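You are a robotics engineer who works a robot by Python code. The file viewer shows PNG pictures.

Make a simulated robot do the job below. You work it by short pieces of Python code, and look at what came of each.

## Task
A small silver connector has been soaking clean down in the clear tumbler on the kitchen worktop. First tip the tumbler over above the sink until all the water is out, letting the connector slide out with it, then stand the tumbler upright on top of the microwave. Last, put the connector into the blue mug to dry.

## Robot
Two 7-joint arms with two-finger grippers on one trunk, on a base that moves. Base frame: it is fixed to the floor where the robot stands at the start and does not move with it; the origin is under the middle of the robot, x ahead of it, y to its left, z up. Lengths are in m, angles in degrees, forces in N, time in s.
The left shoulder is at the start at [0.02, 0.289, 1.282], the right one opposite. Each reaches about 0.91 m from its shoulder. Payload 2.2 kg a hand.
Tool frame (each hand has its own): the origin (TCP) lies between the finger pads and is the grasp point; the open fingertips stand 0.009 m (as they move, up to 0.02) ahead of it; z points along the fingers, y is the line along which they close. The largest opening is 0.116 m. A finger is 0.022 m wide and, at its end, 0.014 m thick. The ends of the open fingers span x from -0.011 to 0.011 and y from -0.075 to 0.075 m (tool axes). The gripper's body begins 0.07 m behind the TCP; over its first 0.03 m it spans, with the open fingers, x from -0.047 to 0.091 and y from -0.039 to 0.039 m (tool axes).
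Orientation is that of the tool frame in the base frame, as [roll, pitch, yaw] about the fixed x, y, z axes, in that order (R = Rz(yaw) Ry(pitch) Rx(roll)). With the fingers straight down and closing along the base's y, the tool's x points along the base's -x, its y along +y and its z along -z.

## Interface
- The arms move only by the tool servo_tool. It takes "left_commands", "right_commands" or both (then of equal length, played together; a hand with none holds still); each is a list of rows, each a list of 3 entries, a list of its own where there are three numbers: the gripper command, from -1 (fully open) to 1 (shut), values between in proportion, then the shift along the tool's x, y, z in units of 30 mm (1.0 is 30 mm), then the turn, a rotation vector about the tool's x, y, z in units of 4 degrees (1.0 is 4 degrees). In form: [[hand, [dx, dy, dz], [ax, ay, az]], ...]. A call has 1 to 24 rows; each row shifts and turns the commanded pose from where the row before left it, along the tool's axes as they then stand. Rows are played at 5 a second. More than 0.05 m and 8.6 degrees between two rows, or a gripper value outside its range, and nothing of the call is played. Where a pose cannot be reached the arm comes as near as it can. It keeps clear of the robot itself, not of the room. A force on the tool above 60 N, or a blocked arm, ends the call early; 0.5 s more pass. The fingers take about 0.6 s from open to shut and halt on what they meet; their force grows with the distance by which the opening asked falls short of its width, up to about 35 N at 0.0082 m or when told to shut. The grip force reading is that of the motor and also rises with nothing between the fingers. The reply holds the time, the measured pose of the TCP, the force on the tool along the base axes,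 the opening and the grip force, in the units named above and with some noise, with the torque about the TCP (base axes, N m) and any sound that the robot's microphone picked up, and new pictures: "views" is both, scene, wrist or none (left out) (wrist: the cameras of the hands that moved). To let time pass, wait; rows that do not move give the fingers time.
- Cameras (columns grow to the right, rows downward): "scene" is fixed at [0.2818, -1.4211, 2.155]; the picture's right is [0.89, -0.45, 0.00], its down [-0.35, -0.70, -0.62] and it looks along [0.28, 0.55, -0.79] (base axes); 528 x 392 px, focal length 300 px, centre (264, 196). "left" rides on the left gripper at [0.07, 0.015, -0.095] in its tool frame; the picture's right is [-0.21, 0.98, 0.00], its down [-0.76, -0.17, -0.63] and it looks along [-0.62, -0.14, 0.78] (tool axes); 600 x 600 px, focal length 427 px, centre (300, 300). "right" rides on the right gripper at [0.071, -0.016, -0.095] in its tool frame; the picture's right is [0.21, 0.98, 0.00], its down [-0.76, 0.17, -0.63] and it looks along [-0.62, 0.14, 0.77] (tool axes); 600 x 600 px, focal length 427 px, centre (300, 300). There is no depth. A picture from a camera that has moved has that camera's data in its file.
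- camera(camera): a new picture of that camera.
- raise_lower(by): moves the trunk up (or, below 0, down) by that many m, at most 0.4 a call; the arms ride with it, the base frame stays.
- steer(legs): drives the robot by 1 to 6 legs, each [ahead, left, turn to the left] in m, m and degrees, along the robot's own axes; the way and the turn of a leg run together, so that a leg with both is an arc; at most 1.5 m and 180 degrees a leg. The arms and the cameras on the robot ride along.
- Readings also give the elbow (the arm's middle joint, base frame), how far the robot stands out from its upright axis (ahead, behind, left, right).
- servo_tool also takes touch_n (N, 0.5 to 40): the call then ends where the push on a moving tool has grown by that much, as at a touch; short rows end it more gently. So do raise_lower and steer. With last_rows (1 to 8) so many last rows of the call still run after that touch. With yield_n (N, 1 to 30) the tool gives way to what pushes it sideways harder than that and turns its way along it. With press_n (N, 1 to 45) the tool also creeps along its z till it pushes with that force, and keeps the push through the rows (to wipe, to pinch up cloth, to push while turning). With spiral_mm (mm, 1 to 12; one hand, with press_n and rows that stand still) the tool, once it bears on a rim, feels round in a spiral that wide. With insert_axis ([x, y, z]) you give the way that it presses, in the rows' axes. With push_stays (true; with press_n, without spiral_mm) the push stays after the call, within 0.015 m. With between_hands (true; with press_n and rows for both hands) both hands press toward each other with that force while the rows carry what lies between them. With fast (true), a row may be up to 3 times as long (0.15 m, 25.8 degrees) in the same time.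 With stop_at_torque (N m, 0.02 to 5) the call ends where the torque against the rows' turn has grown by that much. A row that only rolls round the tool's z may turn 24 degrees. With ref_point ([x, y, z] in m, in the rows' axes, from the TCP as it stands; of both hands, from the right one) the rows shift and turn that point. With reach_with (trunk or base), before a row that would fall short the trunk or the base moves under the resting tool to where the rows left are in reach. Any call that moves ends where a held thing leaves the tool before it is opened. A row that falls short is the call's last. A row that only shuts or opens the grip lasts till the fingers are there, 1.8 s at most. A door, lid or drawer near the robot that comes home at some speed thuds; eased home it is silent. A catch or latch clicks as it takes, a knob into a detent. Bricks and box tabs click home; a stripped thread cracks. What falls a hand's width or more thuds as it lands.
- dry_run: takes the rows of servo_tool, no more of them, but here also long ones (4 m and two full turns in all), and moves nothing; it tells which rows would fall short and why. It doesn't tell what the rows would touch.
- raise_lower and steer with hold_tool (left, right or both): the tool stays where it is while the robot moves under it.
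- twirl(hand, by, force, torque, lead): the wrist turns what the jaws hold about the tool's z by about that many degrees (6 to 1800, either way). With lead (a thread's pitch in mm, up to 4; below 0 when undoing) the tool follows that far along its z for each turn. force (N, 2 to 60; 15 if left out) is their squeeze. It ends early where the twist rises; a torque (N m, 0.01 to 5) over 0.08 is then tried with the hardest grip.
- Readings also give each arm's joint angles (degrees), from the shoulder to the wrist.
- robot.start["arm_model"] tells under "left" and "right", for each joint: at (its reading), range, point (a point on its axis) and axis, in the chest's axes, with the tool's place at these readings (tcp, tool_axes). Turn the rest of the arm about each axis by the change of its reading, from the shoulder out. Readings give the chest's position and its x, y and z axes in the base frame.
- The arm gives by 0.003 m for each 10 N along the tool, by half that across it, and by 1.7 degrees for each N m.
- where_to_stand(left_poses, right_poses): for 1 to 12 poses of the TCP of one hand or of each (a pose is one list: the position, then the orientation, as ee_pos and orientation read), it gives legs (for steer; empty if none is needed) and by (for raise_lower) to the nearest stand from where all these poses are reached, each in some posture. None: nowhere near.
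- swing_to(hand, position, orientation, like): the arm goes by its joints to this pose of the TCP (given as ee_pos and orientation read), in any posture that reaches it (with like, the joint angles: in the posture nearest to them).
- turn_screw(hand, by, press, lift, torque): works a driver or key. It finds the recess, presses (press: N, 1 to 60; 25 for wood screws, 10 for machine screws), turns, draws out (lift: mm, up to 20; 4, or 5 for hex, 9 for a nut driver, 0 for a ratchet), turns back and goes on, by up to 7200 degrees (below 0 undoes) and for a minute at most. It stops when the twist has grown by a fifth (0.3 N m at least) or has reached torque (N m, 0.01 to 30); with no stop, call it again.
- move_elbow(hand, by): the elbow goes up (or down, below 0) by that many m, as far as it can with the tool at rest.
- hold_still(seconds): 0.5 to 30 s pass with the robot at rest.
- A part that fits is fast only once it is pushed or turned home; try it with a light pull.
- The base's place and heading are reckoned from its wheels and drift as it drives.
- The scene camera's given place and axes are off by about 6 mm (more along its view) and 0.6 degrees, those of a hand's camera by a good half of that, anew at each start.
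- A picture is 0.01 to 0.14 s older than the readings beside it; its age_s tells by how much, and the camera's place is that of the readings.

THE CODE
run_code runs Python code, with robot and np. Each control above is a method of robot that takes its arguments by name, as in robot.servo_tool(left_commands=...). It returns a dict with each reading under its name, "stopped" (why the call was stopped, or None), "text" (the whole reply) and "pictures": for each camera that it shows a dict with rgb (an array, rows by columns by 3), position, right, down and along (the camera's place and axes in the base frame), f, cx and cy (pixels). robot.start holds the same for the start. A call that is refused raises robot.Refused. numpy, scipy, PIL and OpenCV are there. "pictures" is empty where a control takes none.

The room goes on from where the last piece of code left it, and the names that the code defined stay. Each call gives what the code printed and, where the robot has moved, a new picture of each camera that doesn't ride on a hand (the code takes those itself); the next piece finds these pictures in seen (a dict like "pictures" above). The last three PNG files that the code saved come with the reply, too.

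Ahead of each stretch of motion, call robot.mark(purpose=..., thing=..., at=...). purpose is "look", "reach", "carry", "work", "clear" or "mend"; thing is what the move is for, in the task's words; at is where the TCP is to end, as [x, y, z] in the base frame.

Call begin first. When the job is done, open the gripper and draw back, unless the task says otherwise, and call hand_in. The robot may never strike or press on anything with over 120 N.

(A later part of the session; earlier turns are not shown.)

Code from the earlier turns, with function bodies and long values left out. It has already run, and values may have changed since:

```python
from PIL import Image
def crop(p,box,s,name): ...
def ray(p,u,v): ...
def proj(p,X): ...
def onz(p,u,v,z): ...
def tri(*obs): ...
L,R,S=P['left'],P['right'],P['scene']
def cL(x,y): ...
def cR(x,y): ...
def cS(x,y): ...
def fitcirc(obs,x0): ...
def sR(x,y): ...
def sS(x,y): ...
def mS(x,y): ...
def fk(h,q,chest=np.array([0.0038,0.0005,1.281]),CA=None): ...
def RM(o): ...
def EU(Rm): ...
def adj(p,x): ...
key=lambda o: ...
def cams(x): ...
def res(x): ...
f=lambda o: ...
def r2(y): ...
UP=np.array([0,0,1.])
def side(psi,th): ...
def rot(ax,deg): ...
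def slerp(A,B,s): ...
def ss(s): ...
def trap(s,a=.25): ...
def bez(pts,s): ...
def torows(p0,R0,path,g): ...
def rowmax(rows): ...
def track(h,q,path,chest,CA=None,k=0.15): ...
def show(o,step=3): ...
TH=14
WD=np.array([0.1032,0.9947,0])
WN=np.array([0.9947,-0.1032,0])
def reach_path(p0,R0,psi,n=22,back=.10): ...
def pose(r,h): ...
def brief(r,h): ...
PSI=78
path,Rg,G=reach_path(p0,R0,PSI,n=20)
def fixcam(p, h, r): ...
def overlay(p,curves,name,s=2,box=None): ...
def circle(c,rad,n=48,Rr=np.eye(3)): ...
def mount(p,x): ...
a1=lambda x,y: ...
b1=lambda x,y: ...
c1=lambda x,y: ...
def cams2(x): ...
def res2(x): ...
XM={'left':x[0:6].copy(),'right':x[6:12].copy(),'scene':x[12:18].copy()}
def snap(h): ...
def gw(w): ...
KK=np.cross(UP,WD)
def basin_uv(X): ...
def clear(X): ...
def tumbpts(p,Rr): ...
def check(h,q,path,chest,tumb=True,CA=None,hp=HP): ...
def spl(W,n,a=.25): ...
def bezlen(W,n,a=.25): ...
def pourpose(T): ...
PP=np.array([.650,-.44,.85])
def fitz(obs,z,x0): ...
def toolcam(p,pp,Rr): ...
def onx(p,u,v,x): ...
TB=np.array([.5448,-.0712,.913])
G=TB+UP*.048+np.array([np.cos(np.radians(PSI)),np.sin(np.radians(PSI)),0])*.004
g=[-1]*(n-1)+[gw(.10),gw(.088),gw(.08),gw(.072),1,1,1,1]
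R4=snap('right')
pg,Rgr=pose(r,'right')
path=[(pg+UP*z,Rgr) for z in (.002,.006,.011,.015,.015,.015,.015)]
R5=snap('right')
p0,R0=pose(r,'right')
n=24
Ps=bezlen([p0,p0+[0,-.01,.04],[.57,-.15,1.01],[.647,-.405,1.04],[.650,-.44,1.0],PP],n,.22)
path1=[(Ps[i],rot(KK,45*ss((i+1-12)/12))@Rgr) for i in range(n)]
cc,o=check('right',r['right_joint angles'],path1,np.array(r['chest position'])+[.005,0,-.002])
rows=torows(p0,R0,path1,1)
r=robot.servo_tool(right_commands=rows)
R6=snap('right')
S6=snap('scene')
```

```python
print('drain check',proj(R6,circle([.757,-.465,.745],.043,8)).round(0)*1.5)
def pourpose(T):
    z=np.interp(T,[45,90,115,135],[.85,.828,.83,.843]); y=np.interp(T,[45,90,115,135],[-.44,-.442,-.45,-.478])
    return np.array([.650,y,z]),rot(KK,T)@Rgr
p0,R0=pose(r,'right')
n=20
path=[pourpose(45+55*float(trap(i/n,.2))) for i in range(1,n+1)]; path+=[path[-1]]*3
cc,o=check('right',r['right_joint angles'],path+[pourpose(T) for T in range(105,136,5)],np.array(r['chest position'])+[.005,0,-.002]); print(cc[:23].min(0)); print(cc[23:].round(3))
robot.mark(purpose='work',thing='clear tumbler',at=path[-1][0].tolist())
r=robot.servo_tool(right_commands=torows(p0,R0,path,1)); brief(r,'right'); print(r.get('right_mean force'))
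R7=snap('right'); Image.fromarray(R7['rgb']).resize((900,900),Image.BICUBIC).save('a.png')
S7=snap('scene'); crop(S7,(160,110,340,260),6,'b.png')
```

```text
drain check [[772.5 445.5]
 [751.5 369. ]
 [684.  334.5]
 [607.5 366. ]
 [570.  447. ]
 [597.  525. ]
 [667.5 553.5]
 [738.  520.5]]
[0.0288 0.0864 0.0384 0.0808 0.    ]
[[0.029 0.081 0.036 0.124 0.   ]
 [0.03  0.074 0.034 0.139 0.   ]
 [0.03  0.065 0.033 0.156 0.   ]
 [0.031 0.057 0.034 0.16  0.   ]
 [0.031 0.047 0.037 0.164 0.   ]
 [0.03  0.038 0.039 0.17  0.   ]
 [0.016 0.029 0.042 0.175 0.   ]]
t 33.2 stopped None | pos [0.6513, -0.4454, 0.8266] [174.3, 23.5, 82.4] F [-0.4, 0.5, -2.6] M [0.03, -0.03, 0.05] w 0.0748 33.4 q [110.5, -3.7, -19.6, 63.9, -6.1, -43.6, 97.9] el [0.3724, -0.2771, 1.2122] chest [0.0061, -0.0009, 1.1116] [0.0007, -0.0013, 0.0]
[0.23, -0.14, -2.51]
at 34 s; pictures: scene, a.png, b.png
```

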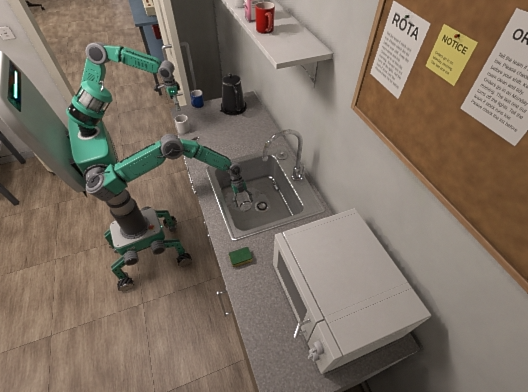

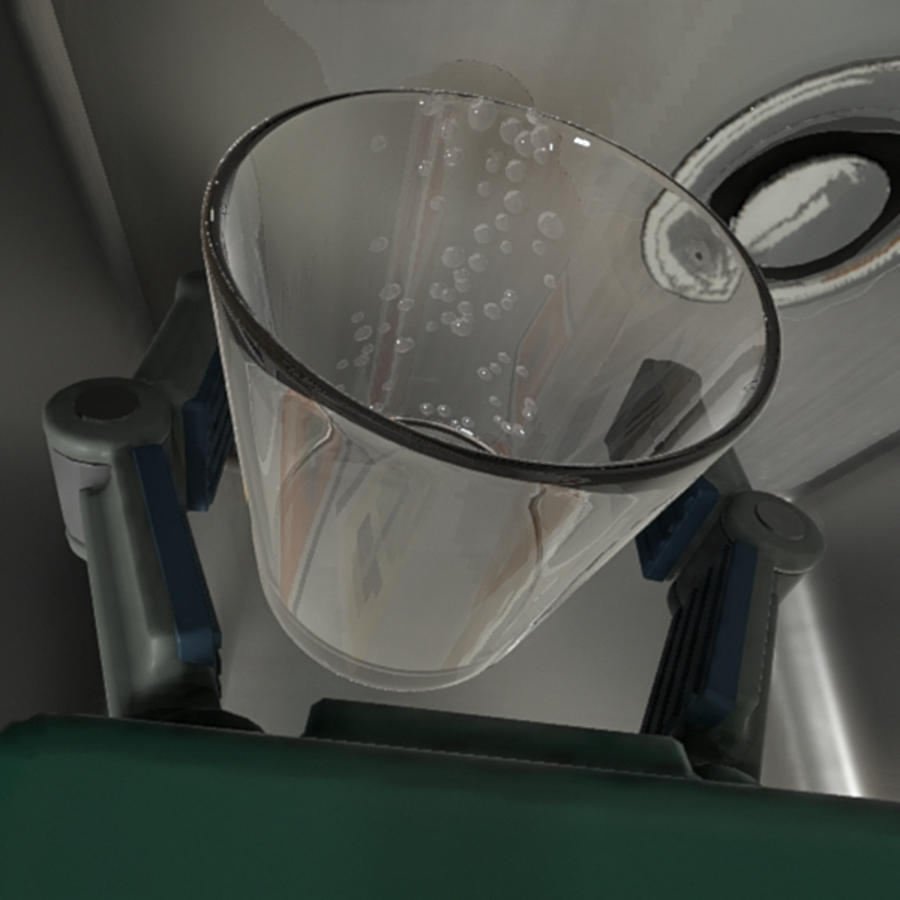

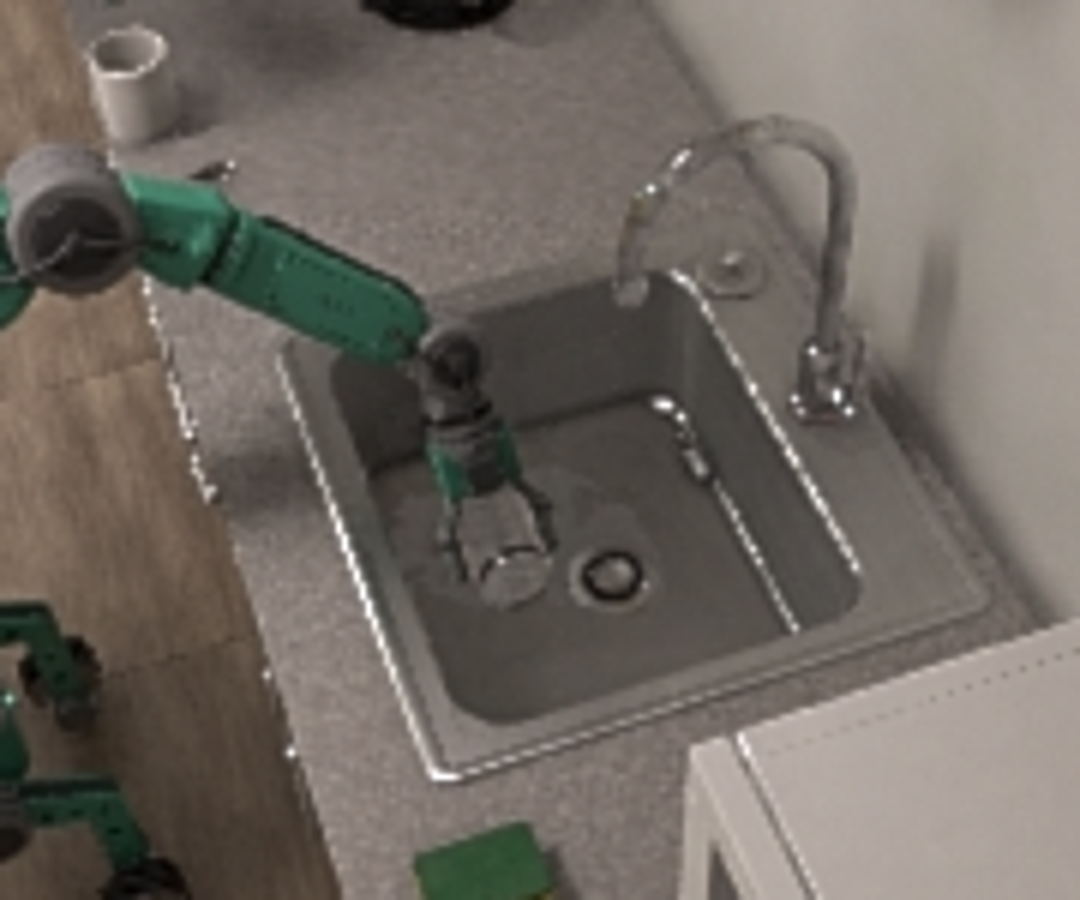

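```python
print(r['text'])
S8=snap('scene'); R8=snap('right')
crop(S8,(250,165,300,215),18,'a.png'); crop(S7,(250,165,300,215),18,'b.png')
Image.fromarray(R8['rgb']).resize((900,900),Image.BICUBIC).save('c.png')
print(onz(S8,160+695/6,110+462/6,.757))
```

```text
time: 33.2
left_ee_pos: [0.5114, 0.1915, 1.1199]
left_orientation: [-179.9, 0.0, -180.0]
left_force: [0.0, 0.7, 0.3]
left_mean force: [0.0, -0.1, 0.13]
left_moment: [0.0, 0.02, 0.01]
left_width: 0.1145
left_finger_force: 0.0
left_joint angles: [151.6, 11.1, 28.6, 89.6, -23.6, -70.6, 29.8]
left_elbow: [0.2141, 0.3463, 1.4168]
right_ee_pos: [0.6513, -0.4454, 0.8266]
right_orientation: [174.3, 23.5, 82.4]
right_force: [-0.4, 0.5, -2.6]
right_mean force: [0.23, -0.14, -2.51]
right_moment: [0.03, -0.03, 0.05]
right_width: 0.0748
right_finger_force: 33.4
right_joint angles: [110.5, -3.7, -19.6, 63.9, -6.1, -43.6, 97.9]
right_elbow: [0.3724, -0.2771, 1.2122]
right joints allow a turn about the tool's z of: [100.0, -300.0]
trunk travel left (down, up): [-0.255, 0.235]
robot x, y, heading: [0.0007, -0.0013, 0.0]
stands out: [0.707, 0.275, 0.416, 0.468]
chest position: [0.0061, -0.0009, 1.1116]
chest axes: [[1.0, 0.0, -0.0053], [0.0, 1.0, 0.0007], [0.0053, -0.0007, 1.0]]
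[ 0.8915 -0.3819  0.757 ]
at 34 s; pictures: a.png, b.png, c.png
```

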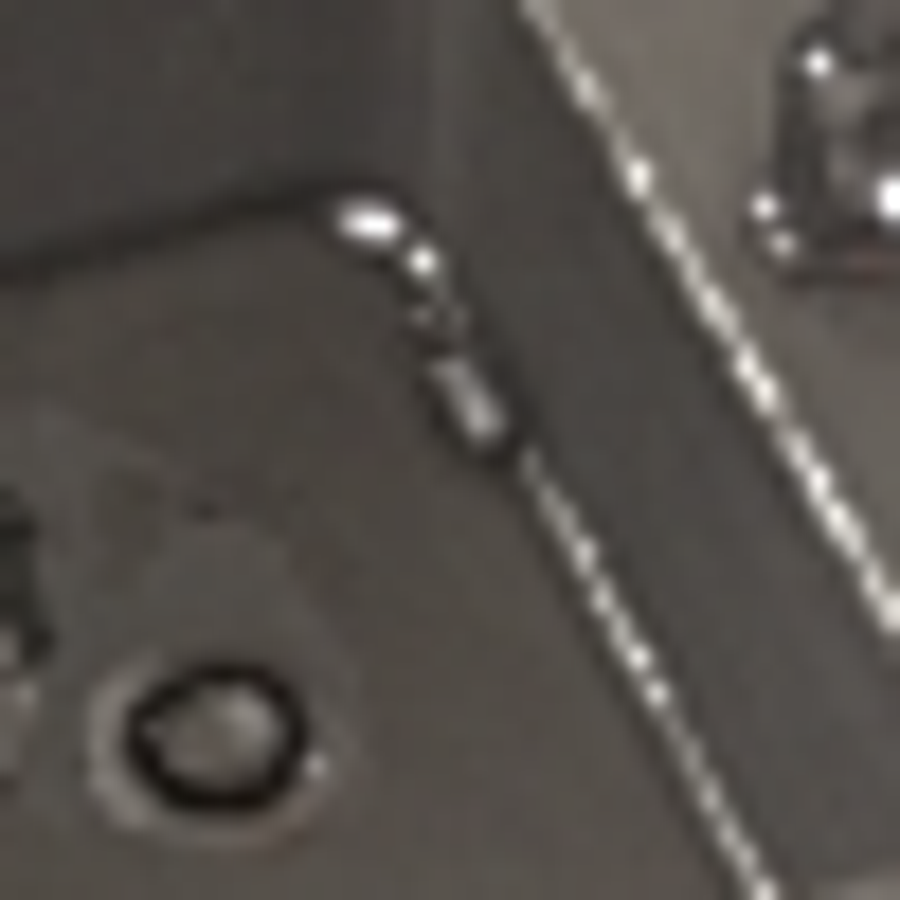

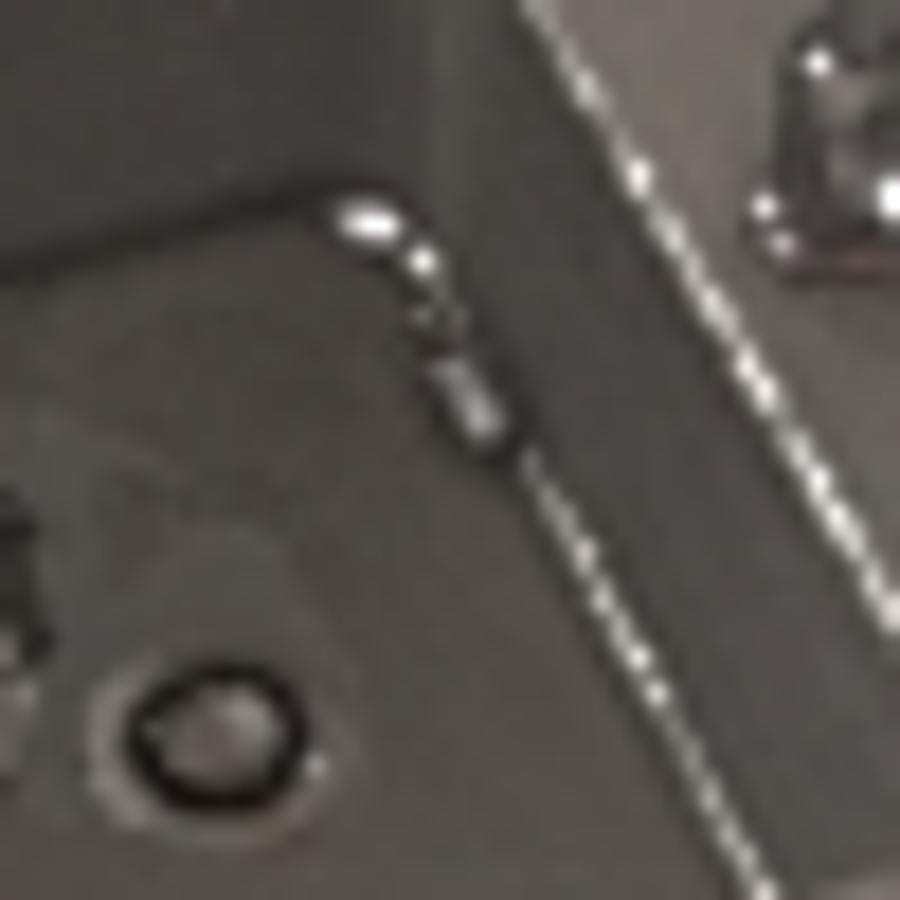

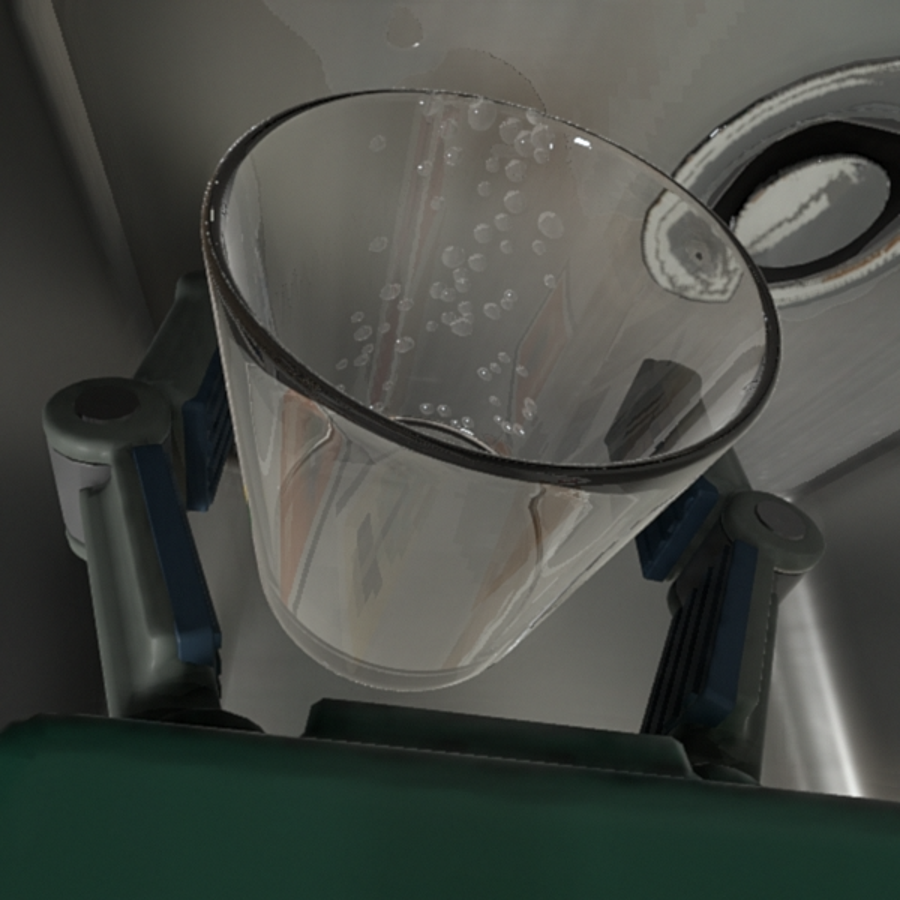

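```python
Sa=mount(S,XM['scene']); Ra=mount(R,XM['right']); La=mount(L,XM['left'])
crop(S8,(90,190,240,320),7,'a.png')
for n_,q in dict(FRw=(552,778),FLw=(510,668),RRw=(377,852)).items(): print(n_,onz(Sa,q[0]/3,q[1]/3,.05))
g2=lambda o:(Sa,o[1],o[2])
for n_,q in dict(mwFLb=(267,375),mwFRb=(513,918)).items(): print(n_,onz(*g2(mS(*q)),.913),onz(*g2(mS(*q)),.925))
for zz in (1.16,1.18,1.20): print(zz,[onz(*g2(mS(*q)),zz) for q in [(277,222),(575,845),(1055,628),(675,92)]])
print('handles',tri((Ra,86,41),(Sa,626/3,706/3)),tri((Ra,158,67),(Sa,614/3,668/3)))
for q in [(86,66),(159,91),(395,193),(110,91)]:
    o,d=ray(Ra,*q); print(q,[ (o+d*((np.array([.4603,0,0])+WN*off-o)@WN)/(d@WN)).round(3) for off in (0.02,.035)])
print('sink fillet',[onz(Ra,x/3.5,150+y/3.5,zz).round(3) for x,y in [(260,645),(660,735)] for zz in (.745,.755)],[onz(Sa,250+x/18,165+y/18,zz).round(3) for x,y in [(530,465),(765,890)] for zz in (.745,.755)])
print('conn',[onz(S8,250+x/18,165+y/18,.755).round(4) for x,y in [(497,452),(470,400),(445,360),(425,300)]])
print('back rim',[onz(Ra,x/3.5,150+y/3.5,.915).round(3) for x,y in [(610,1020),(400,990)]],[onz(Sa,250+x/18,165+y/18,.915).round(3) for x,y in [(640,175),(895,610)]])
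cw=np.array([.892,-.385,.757])
def downpose(tilt,yaw): return rot(UP,yaw)@rot([0,1,0],-tilt)@np.diag([-1.,1,-1])
print(robot.where_to_stand(left_poses=[list(cw)+list(EU(downpose(t,-6))) for t in (25,)],right_poses=[[.68,-1.05,1.23]+list(EU(side(0,TH)))])['text'])
```

```text
FRw [ 0.2185 -0.189   0.05  ]
FLw [0.2148 0.1919 0.05  ]
RRw [-0.2208 -0.1896  0.05  ]
mwFLb [ 0.5961 -0.9     0.913 ] [ 0.5931 -0.905   0.925 ]
mwFRb [ 0.5565 -1.3554  0.913 ] [ 0.5539 -1.356   0.925 ]
1.16 [array([ 0.6011, -0.8929,  1.16  ]), array([ 0.5565, -1.353 ,  1.16  ]), array([ 0.9076, -1.389 ,  1.16  ]), array([ 0.9548, -0.93  ,  1.16  ])]
1.18 [array([ 0.5947, -0.9035,  1.18  ]), array([ 0.551 , -1.3543,  1.18  ]), array([ 0.8951, -1.3896,  1.18  ]), array([ 0.9414, -0.9398,  1.18  ])]
1.2 [array([ 0.5883, -0.914 ,  1.2   ]), array([ 0.5455, -1.3557,  1.2   ]), array([ 0.8826, -1.3902,  1.2   ]), array([ 0.9279, -0.9496,  1.2   ])]
handles (array([ 0.4122, -0.4767,  0.6855]), [[-0.4, -3.1], [0.5, -0.3]]) (array([ 0.421 , -0.386 ,  0.6882]), [[-0.3, -3.1], [0.5, -0.3]])
(86, 66) [array([ 0.433, -0.461,  0.732]), array([ 0.446, -0.479,  0.684])]
(159, 91) [array([ 0.442, -0.373,  0.731]), array([ 0.456, -0.385,  0.683])]
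(395, 193) [array([ 0.474, -0.059,  0.809]), array([ 0.491, -0.045,  0.768])]
(110, 91) [array([ 0.437, -0.414,  0.788]), array([ 0.451, -0.429,  0.745])]
sink fillet [array([ 0.894, -0.513,  0.745]), array([ 0.883, -0.508,  0.755]), array([ 0.917, -0.304,  0.745]), array([ 0.906, -0.302,  0.755])] [array([ 0.902, -0.41 ,  0.745]), array([ 0.898, -0.417,  0.755]), array([ 0.884, -0.6  ,  0.745]), array([ 0.88 , -0.606,  0.755])]
conn [array([ 0.8903, -0.4073,  0.755 ]), array([ 0.893 , -0.3827,  0.755 ]), array([ 0.8939, -0.3629,  0.755 ]), array([ 0.9006, -0.3354,  0.755 ])]
back rim [array([ 0.928, -0.293,  0.915]), array([ 0.925, -0.388,  0.915])] [array([ 0.915, -0.443,  0.915]), array([ 0.897, -0.628,  0.915])]
legs: [[0.15, -0.525, 0.0], [0.0, 0.0, -15.0]]
by: -0.1
at 34 s; pictures: scene, a.png
```

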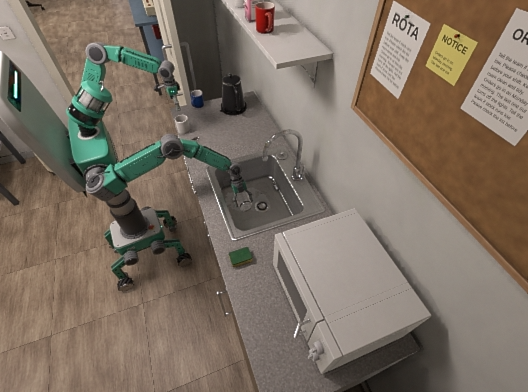

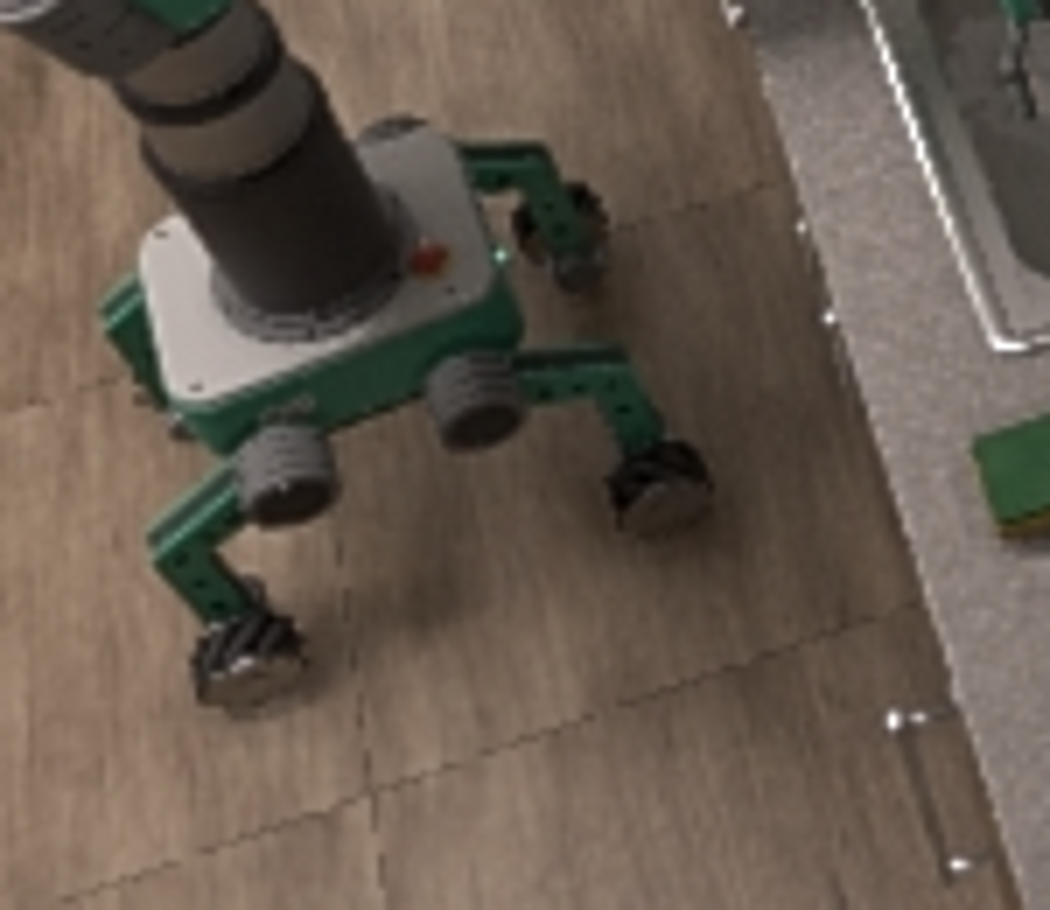

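```python
p0,R0=pose(r,'right')
pathA=[pourpose(T) for T in (103,108,112,114,114,114,114)]
PD=np.array([.637,-.437,1.285]); pA=pathA[-1][0]
n=24
Ps=bezlen([pA,pA+[0,.005,.12],[.615,-.44,1.12],PD],n,.3)
pathB=[(Ps[i],rot(UP,-48*ss((i+1-7)/17))@rot(KK,114*(1-float(trap((i+1)/21,.2))))@Rgr) for i in range(n)]
cc,o=check('right',r['right_joint angles'],pathA+pathB,np.array(r['chest position'])+[.005,0,-.002])
for (pn,Rn),c,oo in list(zip(pathA+pathB,cc,o))[::2]: print(pn.round(3),c.round(3),oo[0].round(0),oo[2].round(2))
print(cc.min(0),rowmax(torows(p0,R0,pathA+pathB,1)))
d=robot.dry_run(right_commands=torows(p0,R0,pathA[3:4]+pathB[1:],1))['text']; print(d)
assert cc[:,:4].min()>.02 and 'every row' in d
robot.mark(purpose='work',thing='clear tumbler',at=pA.tolist())
r=robot.servo_tool(right_commands=torows(p0,R0,pathA,1)); brief(r,'right'); print(r.get('right_mean force'))
R9=snap('right'); Image.fromarray(R9['rgb']).resize((900,900),Image.BICUBIC).save('a.png')
```

```text
[ 0.65  -0.446  0.829] [0.029 0.083 0.037 0.118 0.   ] [110.  -6. -21.  65.  -8. -43. 100.] [ 0.38 -0.26  1.21]
[ 0.65  -0.449  0.83 ] [0.03  0.07  0.034 0.146 0.   ] [107. -10. -25.  64. -13. -45. 107.] [ 0.38 -0.24  1.19]
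[ 0.65 -0.45  0.83] [0.03  0.067 0.033 0.153 0.   ] [107. -10. -25.  63. -16. -46. 109.] [ 0.38 -0.24  1.19]
[ 0.65 -0.45  0.83] [0.03  0.067 0.033 0.153 0.   ] [107. -10. -23.  63. -19. -46. 111.] [ 0.38 -0.24  1.19]
[ 0.65  -0.449  0.837] [0.03  0.079 0.042 0.139 0.   ] [109.  -7. -20.  64. -20. -46. 110.] [ 0.38 -0.26  1.2 ]
[ 0.649 -0.448  0.86 ] [0.029 0.109 0.069 0.107 0.   ] [115.  -0. -13.  67. -18. -46. 104.] [ 0.37 -0.29  1.24]
[ 0.647 -0.447  0.898] [0.029 0.154 0.069 0.086 0.   ] [122.   9.  -6.  68. -14. -48.  95.] [ 0.35 -0.35  1.27]
[ 0.643 -0.445  0.949] [0.03  0.203 0.071 0.084 0.   ] [128.  18.   0.  67. -10. -55.  88.] [ 0.32 -0.4   1.3 ]
[ 0.638 -0.444  1.003] [0.069 0.245 0.082 0.071 0.   ] [132.  25.   4.  65.  -4. -62.  87.] [ 0.29 -0.44  1.31]
[ 0.634 -0.442  1.057] [0.121 0.276 0.111 0.054 0.   ] [136.  31.   7.  65.   3. -65.  89.] [ 0.26 -0.48  1.32]
[ 0.631 -0.441  1.112] [0.175 0.297 0.154 0.049 0.   ] [142.  37.   9.  68.   9. -62.  93.] [ 0.23 -0.51  1.32]
[ 0.63  -0.439  1.166] [0.232 0.313 0.206 0.054 0.   ] [149.  43.  10.  74.  15. -54.  97.] [ 0.19 -0.53  1.33]
[ 0.631 -0.438  1.217] [0.278 0.325 0.258 0.063 0.   ] [156.  48.  12.  81.  19. -43.  99.] [ 0.16 -0.56  1.32]
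[ 0.634 -0.438  1.255] [0.307 0.34  0.294 0.079 0.   ] [160.  50.  14.  85.  21. -33. 101.] [ 0.14 -0.56  1.33]
[ 0.636 -0.437  1.278] [0.329 0.36  0.317 0.089 0.   ] [163.  48.  12.  87.  21. -28. 105.] [ 0.13 -0.56  1.34]
[ 0.637 -0.437  1.285] [0.336 0.367 0.324 0.093 0.   ] [164.  47.  12.  87.  21. -26. 106.] [ 0.13 -0.55  1.35]
[0.0281 0.0666 0.0329 0.0488 0.    ] (np.float64(0.027160821640038614), np.float64(7.995083141760578))
every row is in reach
t 35.4 stopped None | pos [0.6519, -0.4491, 0.8313] [173.6, 38.0, 82.6] F [0.1, 1.0, -2.9] M [0.04, -0.02, -0.01] w 0.0748 33.4 q [105.8, -12.5, -28.8, 63.0, -10.5, -45.6, 106.1] el [0.3711, -0.2277, 1.1831] chest [0.0062, -0.0004, 1.1116] [0.0007, -0.0013, 0.0]
[-0.36, -0.21, -2.9]
at 35 s; pictures: scene, a.png
```

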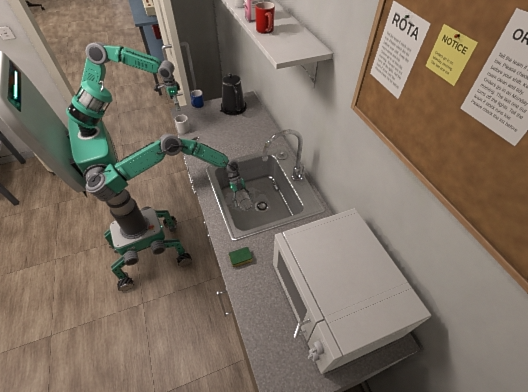

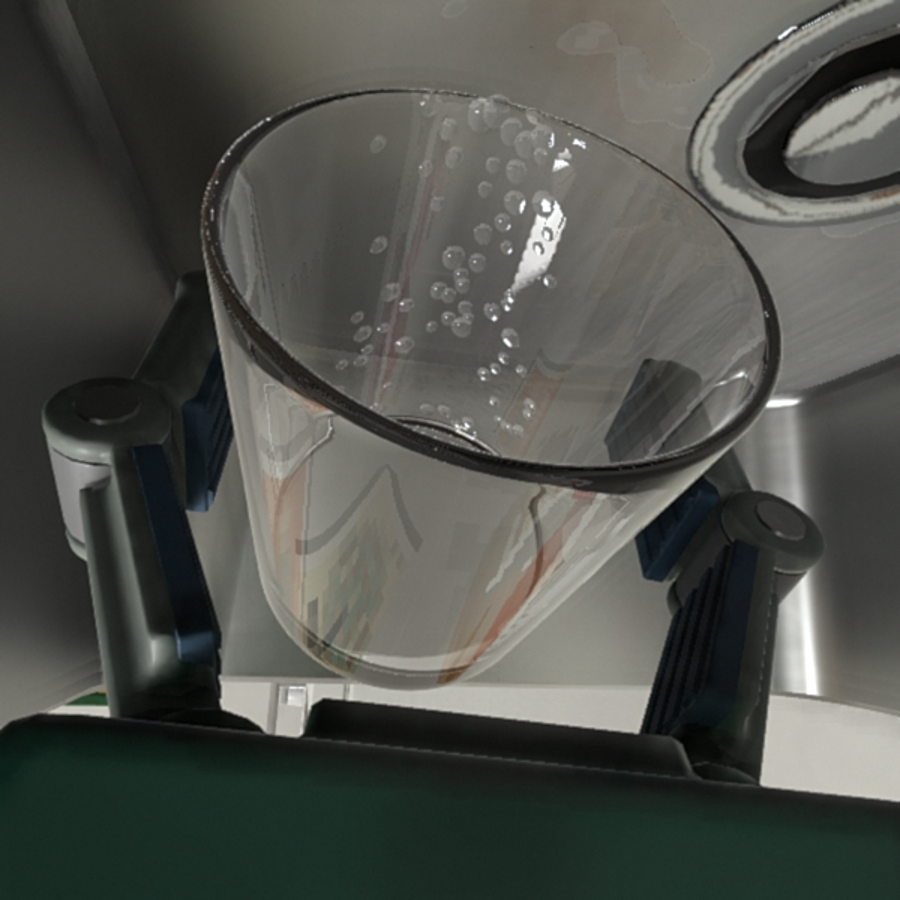

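```python
p0,R0=pose(r,'right')
MW=0.79*WN-1.0*WD+UP*1.23
robot.mark(purpose='carry',thing='clear tumbler',at=MW.tolist())
r=robot.servo_tool(right_commands=torows(p0,R0,pathB,1)); brief(r,'right')
R10=snap('right'); Image.fromarray(R10['rgb']).resize((900,900),Image.BICUBIC).save('a.png')
S10=snap('scene'); crop(S10,(160,90,340,260),6,'b.png')
print(MW, proj(R10,cw))
```

```text
t 41.2 stopped None | pos [0.6349, -0.4383, 1.2834] [-179.3, -76.3, 29.6] F [0.0, 0.4, -2.2] M [0.02, 0.0, 0.01] w 0.0748 33.4 q [165.4, 40.2, 3.5, 87.3, 39.6, -28.9, 93.7] el [0.1198, -0.5215, 1.3748] chest [0.0045, -0.0032, 1.1105] [0.0007, -0.0013, 0.0]
[ 0.6826 -1.0762  1.23  ] [289.0394 373.0511]
at 41 s; pictures: scene, a.png, b.png
```

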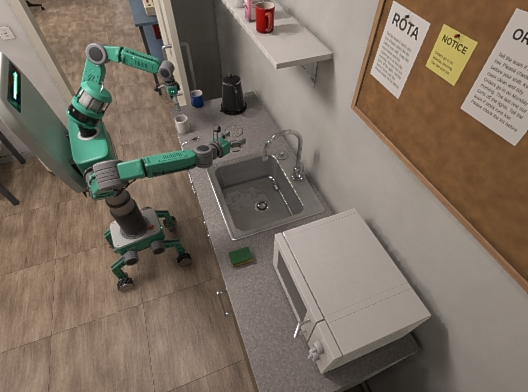

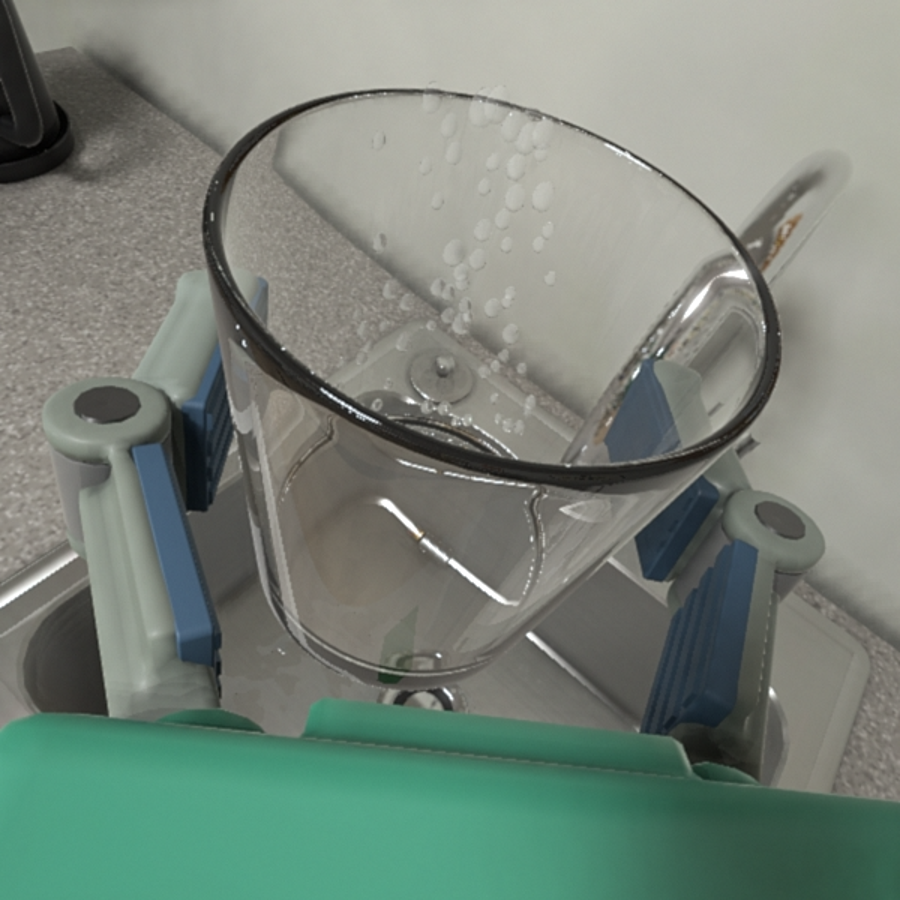

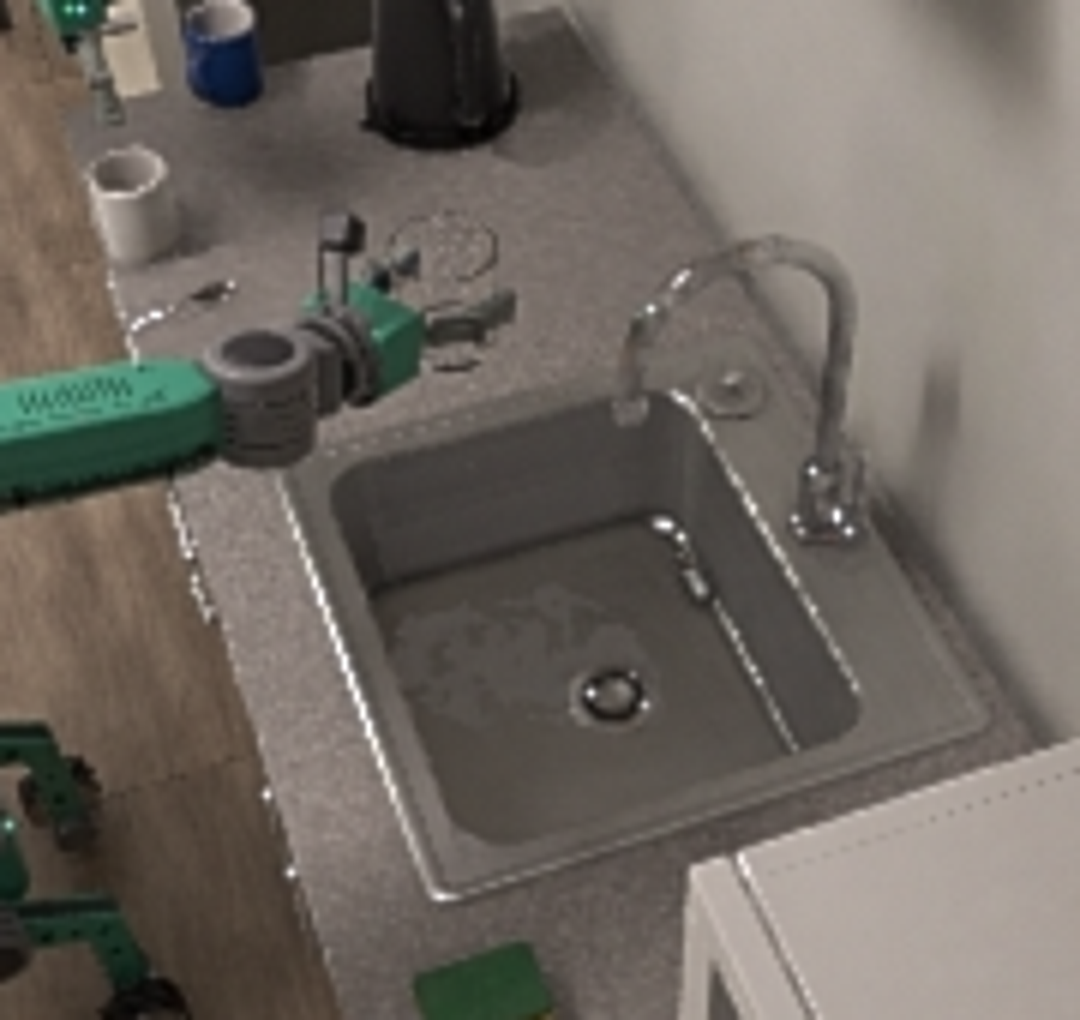

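```python
def leg(r,x,y,hd):
    x0,y0,h0=r['robot x, y, heading']; d=rot(UP,-h0)[:2,:2]@np.array([x-x0,y-y0]); t=np.radians(hd-h0)
    if abs(t)<1e-6: return [float(d[0]),float(d[1]),0.]
    Vm=np.array([[np.sin(t),-(1-np.cos(t))],[1-np.cos(t),np.sin(t)]])/t
    a=np.linalg.solve(Vm,d); return [float(a[0]),float(a[1]),float(hd-h0)]
lg=leg(r,.108,-.554,-8); print(lg)
r=robot.steer(legs=[lg]); brief(r,'right'); brief(r,'left'); print(r['text'][-400:])
R11=snap('right'); Image.fromarray(R11['rgb']).resize((900,900),Image.BICUBIC).save('a.png')
L11=snap('left'); Image.fromarray(L11['rgb']).resize((1200,1200),Image.BICUBIC).save('b.png')
S11=snap('scene'); crop(S11,(140,120,440,392),4,'c.png')
```

```text
[0.14571136003960827, -0.5443108240322987, -8.0]
t 45.0 stopped None | pos [0.6774, -1.0807, 1.2832] [-179.2, -76.2, 21.3] F [-0.3, -0.8, -1.9] M [0.01, -0.01, 0.02] w 0.0748 34.1 q [165.4, 40.2, 3.5, 87.2, 39.5, -29.0, 93.7] el [0.1576, -1.0885, 1.3723] chest [0.1159, -0.5568, 1.1103] [0.1116, -0.5534, -8.2]
t 45.0 stopped None | pos [0.6446, -0.4398, 1.1212] [179.8, -0.2, 171.7] F [0.3, 0.7, -0.1] M [0.05, 0.0, 0.0] w 0.1145 0.1 q [151.4, 11.1, 28.6, 89.2, -23.6, -70.7, 29.6] el [0.3745, -0.2469, 1.4126] chest [0.1159, -0.5568, 1.1103] [0.1116, -0.5534, -8.2]
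 0.0748
right_finger_force: 34.1
right_joint angles: [165.4, 40.2, 3.5, 87.2, 39.5, -29.0, 93.7]
right_elbow: [0.1576, -1.0885, 1.3723]
trunk travel left (down, up): [-0.254, 0.236]
robot x, y, heading: [0.1116, -0.5534, -8.2]
stands out: [0.678, 0.301, 0.414, 0.609]
chest position: [0.1159, -0.5568, 1.1103]
chest axes: [[0.9895, -0.1447, -0.0041], [0.1447, 0.9895, 0.0025], [0.0037, -0.0031, 1.0]]
at 45 s; pictures: scene, a.png, b.png, c.png
```

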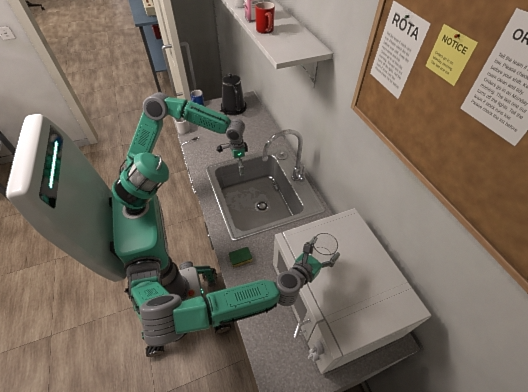

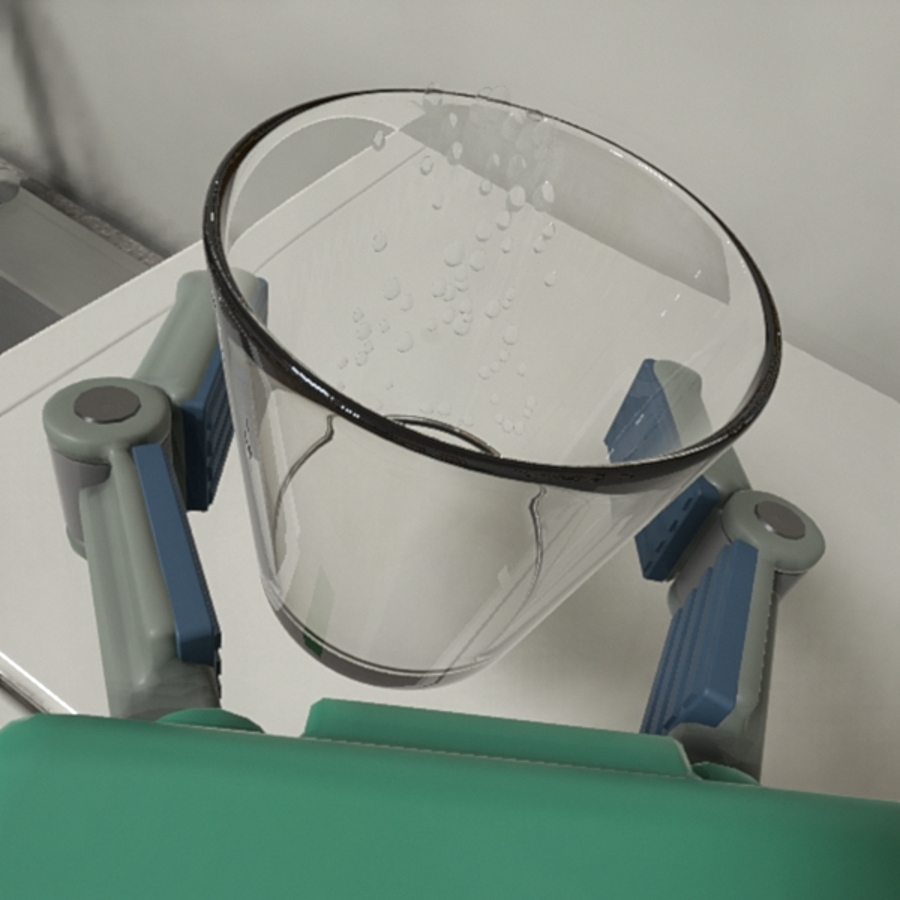

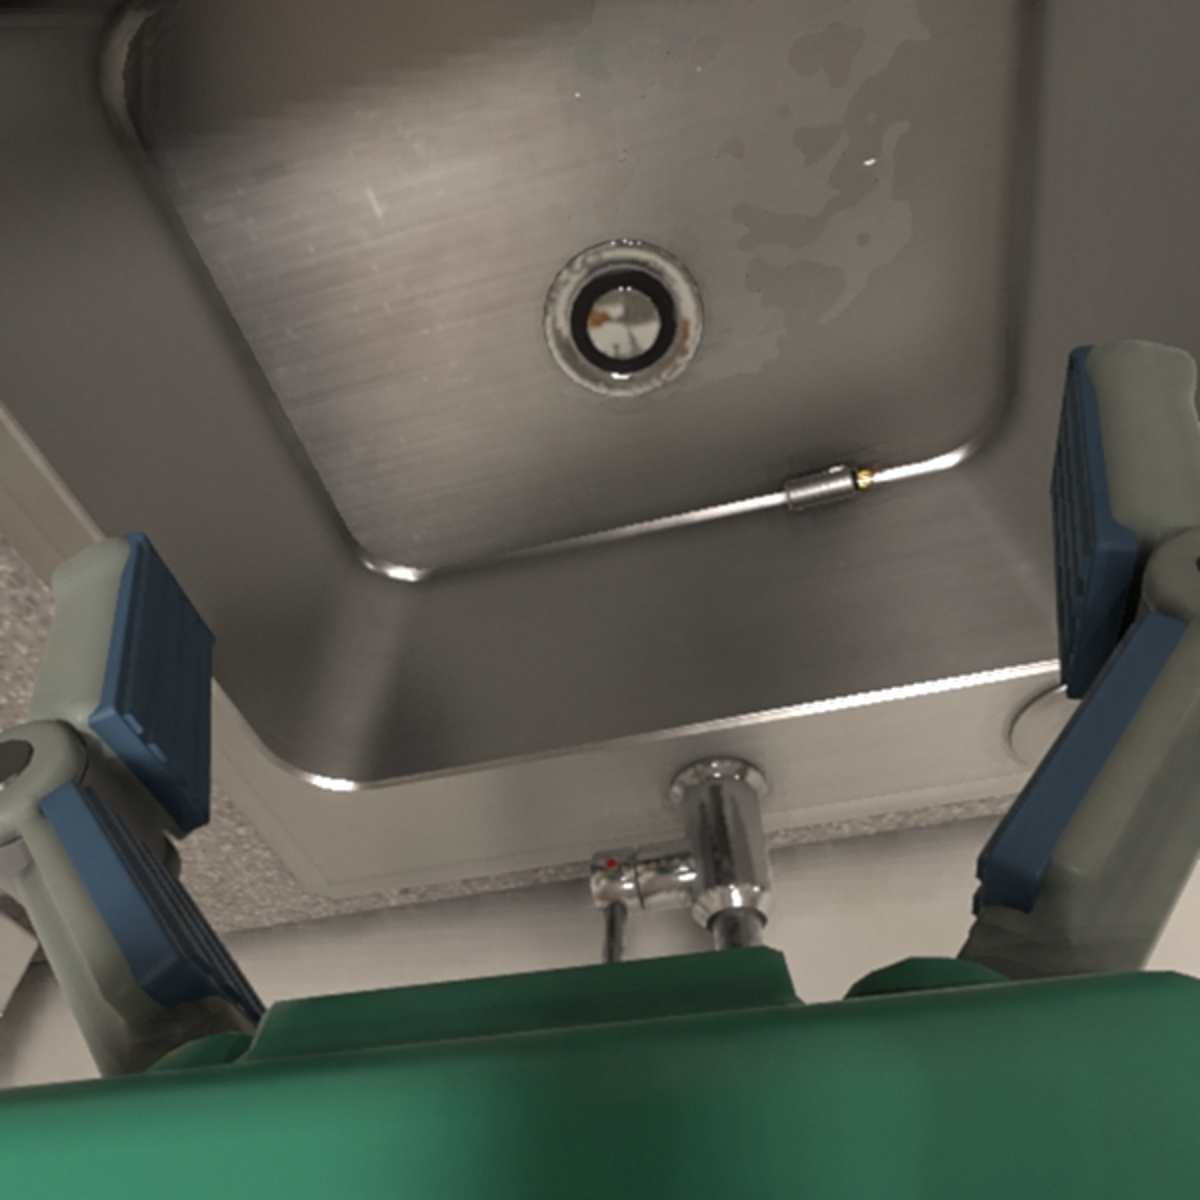

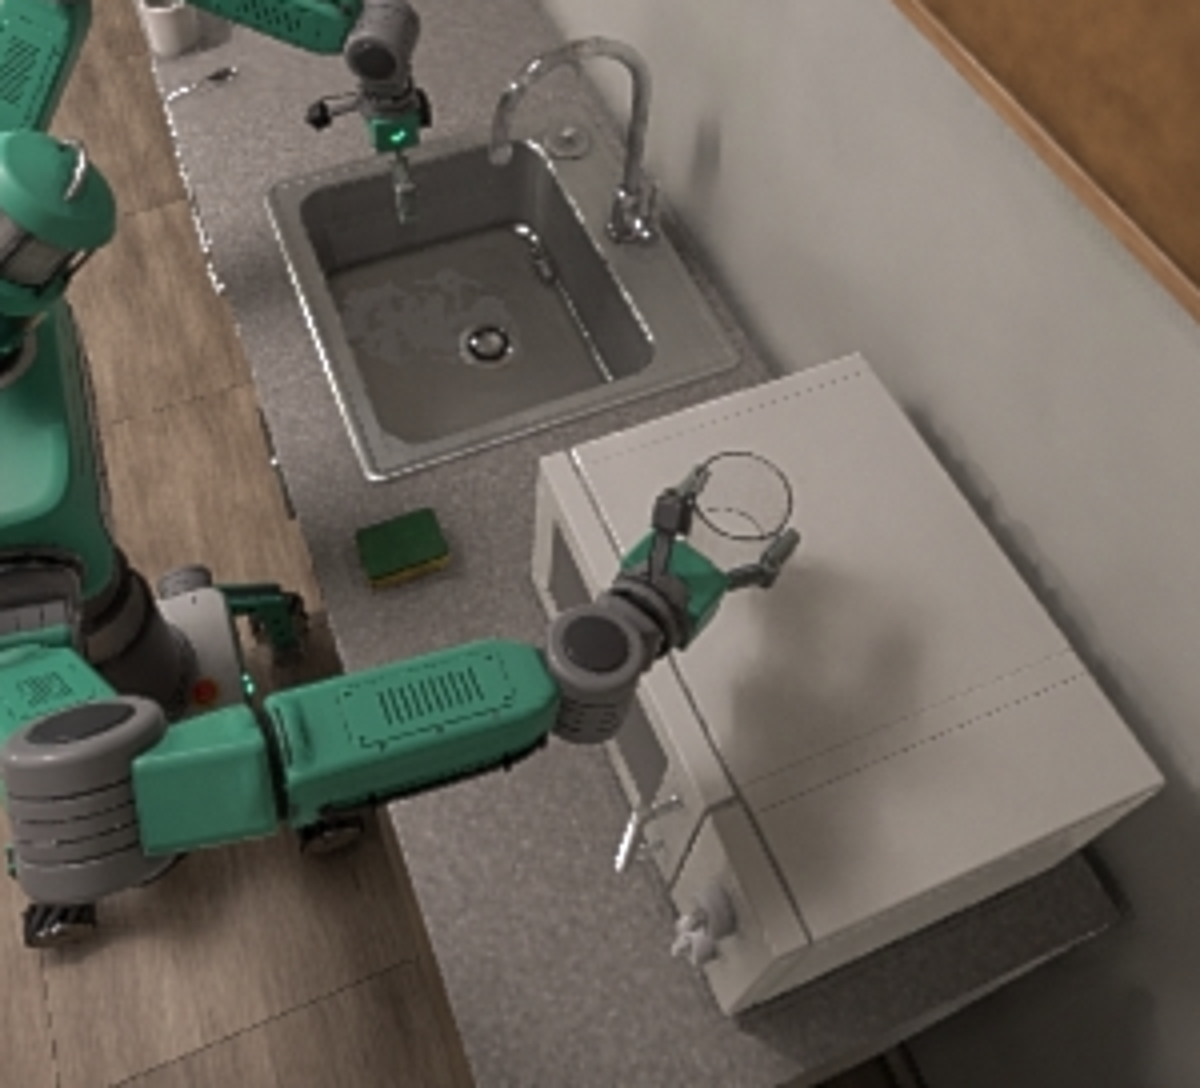

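```python
print(tri((R11,400/1.5,128/1.5),g2(mS(675,92))))
print('drain',tri((L11,312,160),(S11,190+578/8,120+686/8)))
for zz in (1.17,1.18,1.19):
    print(zz,[round(onz(R11,u/1.5,v/1.5,zz)@WD,4) for u,v in [(0,355),(160,263)]],[round(onz(*g2(mS(*q)),zz)@WD,4) for q in [(277,222),(675,92)]])
p0,R0=pose(r,'right')
Rup=rot(UP,-56.2)@Rgr
print('tilt',np.degrees(np.arccos((R0@Rgr.T@UP)[2])))
zs=[.003,.010,.020,.029,.035]
robot.mark(purpose='carry',thing='clear tumbler',at=[p0[0],p0[1],1.231])
path=[(p0-UP*z,slerp(R0,Rup,(i+1)/5)) for i,z in enumerate(zs)]
r=robot.servo_tool(right_commands=torows(p0,R0,path,1)); brief(r,'right')
p0,R0=pose(r,'right')
path=[(p0-UP*.003*i,Rup) for i in range(1,13)]
r=robot.servo_tool(right_commands=torows(p0,R0,path,1),touch_n=2.5); brief(r,'right')
R12=snap('right'); Image.fromarray(R12['rgb']).resize((900,900),Image.BICUBIC).save('a.png')
```

```text
(array([ 0.9353, -0.9464,  1.1892]), [[-2.0, -1.4], [0.3, 0.4]])
drain (array([ 0.7586, -0.4637,  0.7429]), [[-0.5, -1.3], [0.2, -0.1]])
1.17 [np.float64(-0.8269), np.float64(-0.8268)] [np.float64(-0.8317), np.float64(-0.8321)]
1.18 [np.float64(-0.8366), np.float64(-0.8366)] [np.float64(-0.8373), np.float64(-0.8377)]
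1.19 [np.float64(-0.8464), np.float64(-0.8463)] [np.float64(-0.8429), np.float64(-0.8432)]
tilt 0.15531702440676431
t 46.4 stopped None | pos [0.6771, -1.0793, 1.2481] [-179.0, -76.2, 21.5] F [-0.4, 0.2, -2.0] M [0.0, -0.04, -0.02] w 0.0748 34.0 q [163.6, 44.1, 5.3, 90.1, 39.7, -26.1, 89.0] el [0.1544, -1.1047, 1.3514] chest [0.1161, -0.5563, 1.1103] [0.1116, -0.5529, -8.2]
t 48.5 stopped stopped in row 8 (right hand): the force on the tool changed by as much as was asked; the commanded pose now lies on the row's line, as far along as the tool got | pos [0.6766, -1.0791, 1.2306] [-180.0, -76.5, 22.5] F [-0.7, 0.1, -2.3] M [0.04, -0.03, 0.05] w 0.0748 33.6 q [162.9, 46.4, 6.5, 91.9, 39.8, -24.1, 86.2] el [0.1536, -1.117, 1.3448] chest [0.1161, -0.5566, 1.1095] [0.1116, -0.553, -8.2]
at 48 s; pictures: scene, a.png
```

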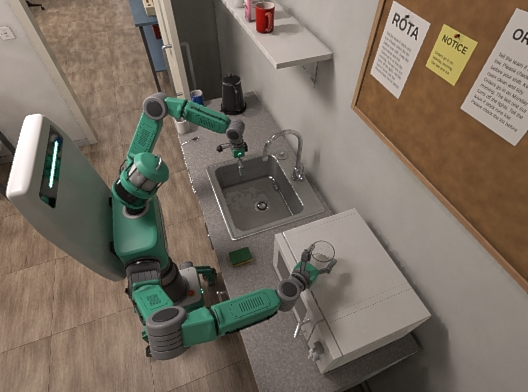

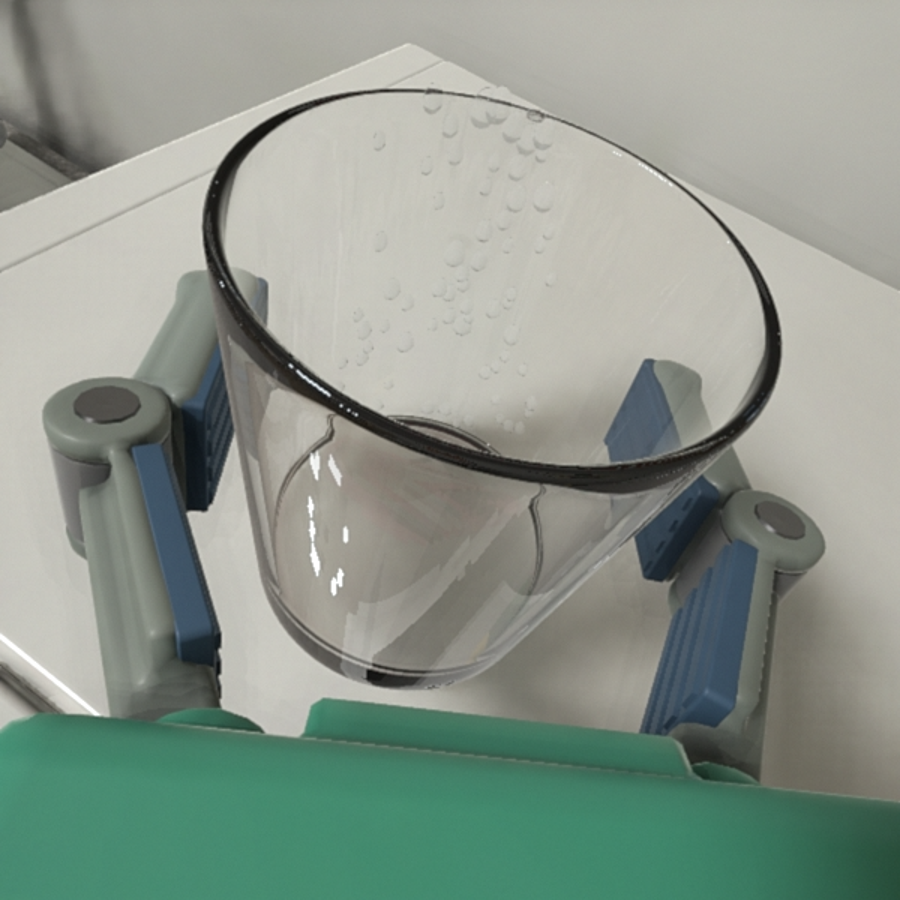

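```python
L12=snap('left'); S12=snap('scene')
crop(L12,(375,210,455,280),14,'a.png')
crop(S12,(262,172,292,200),32,'b.png')
```

```text
at 48 s; pictures: a.png, b.png
```

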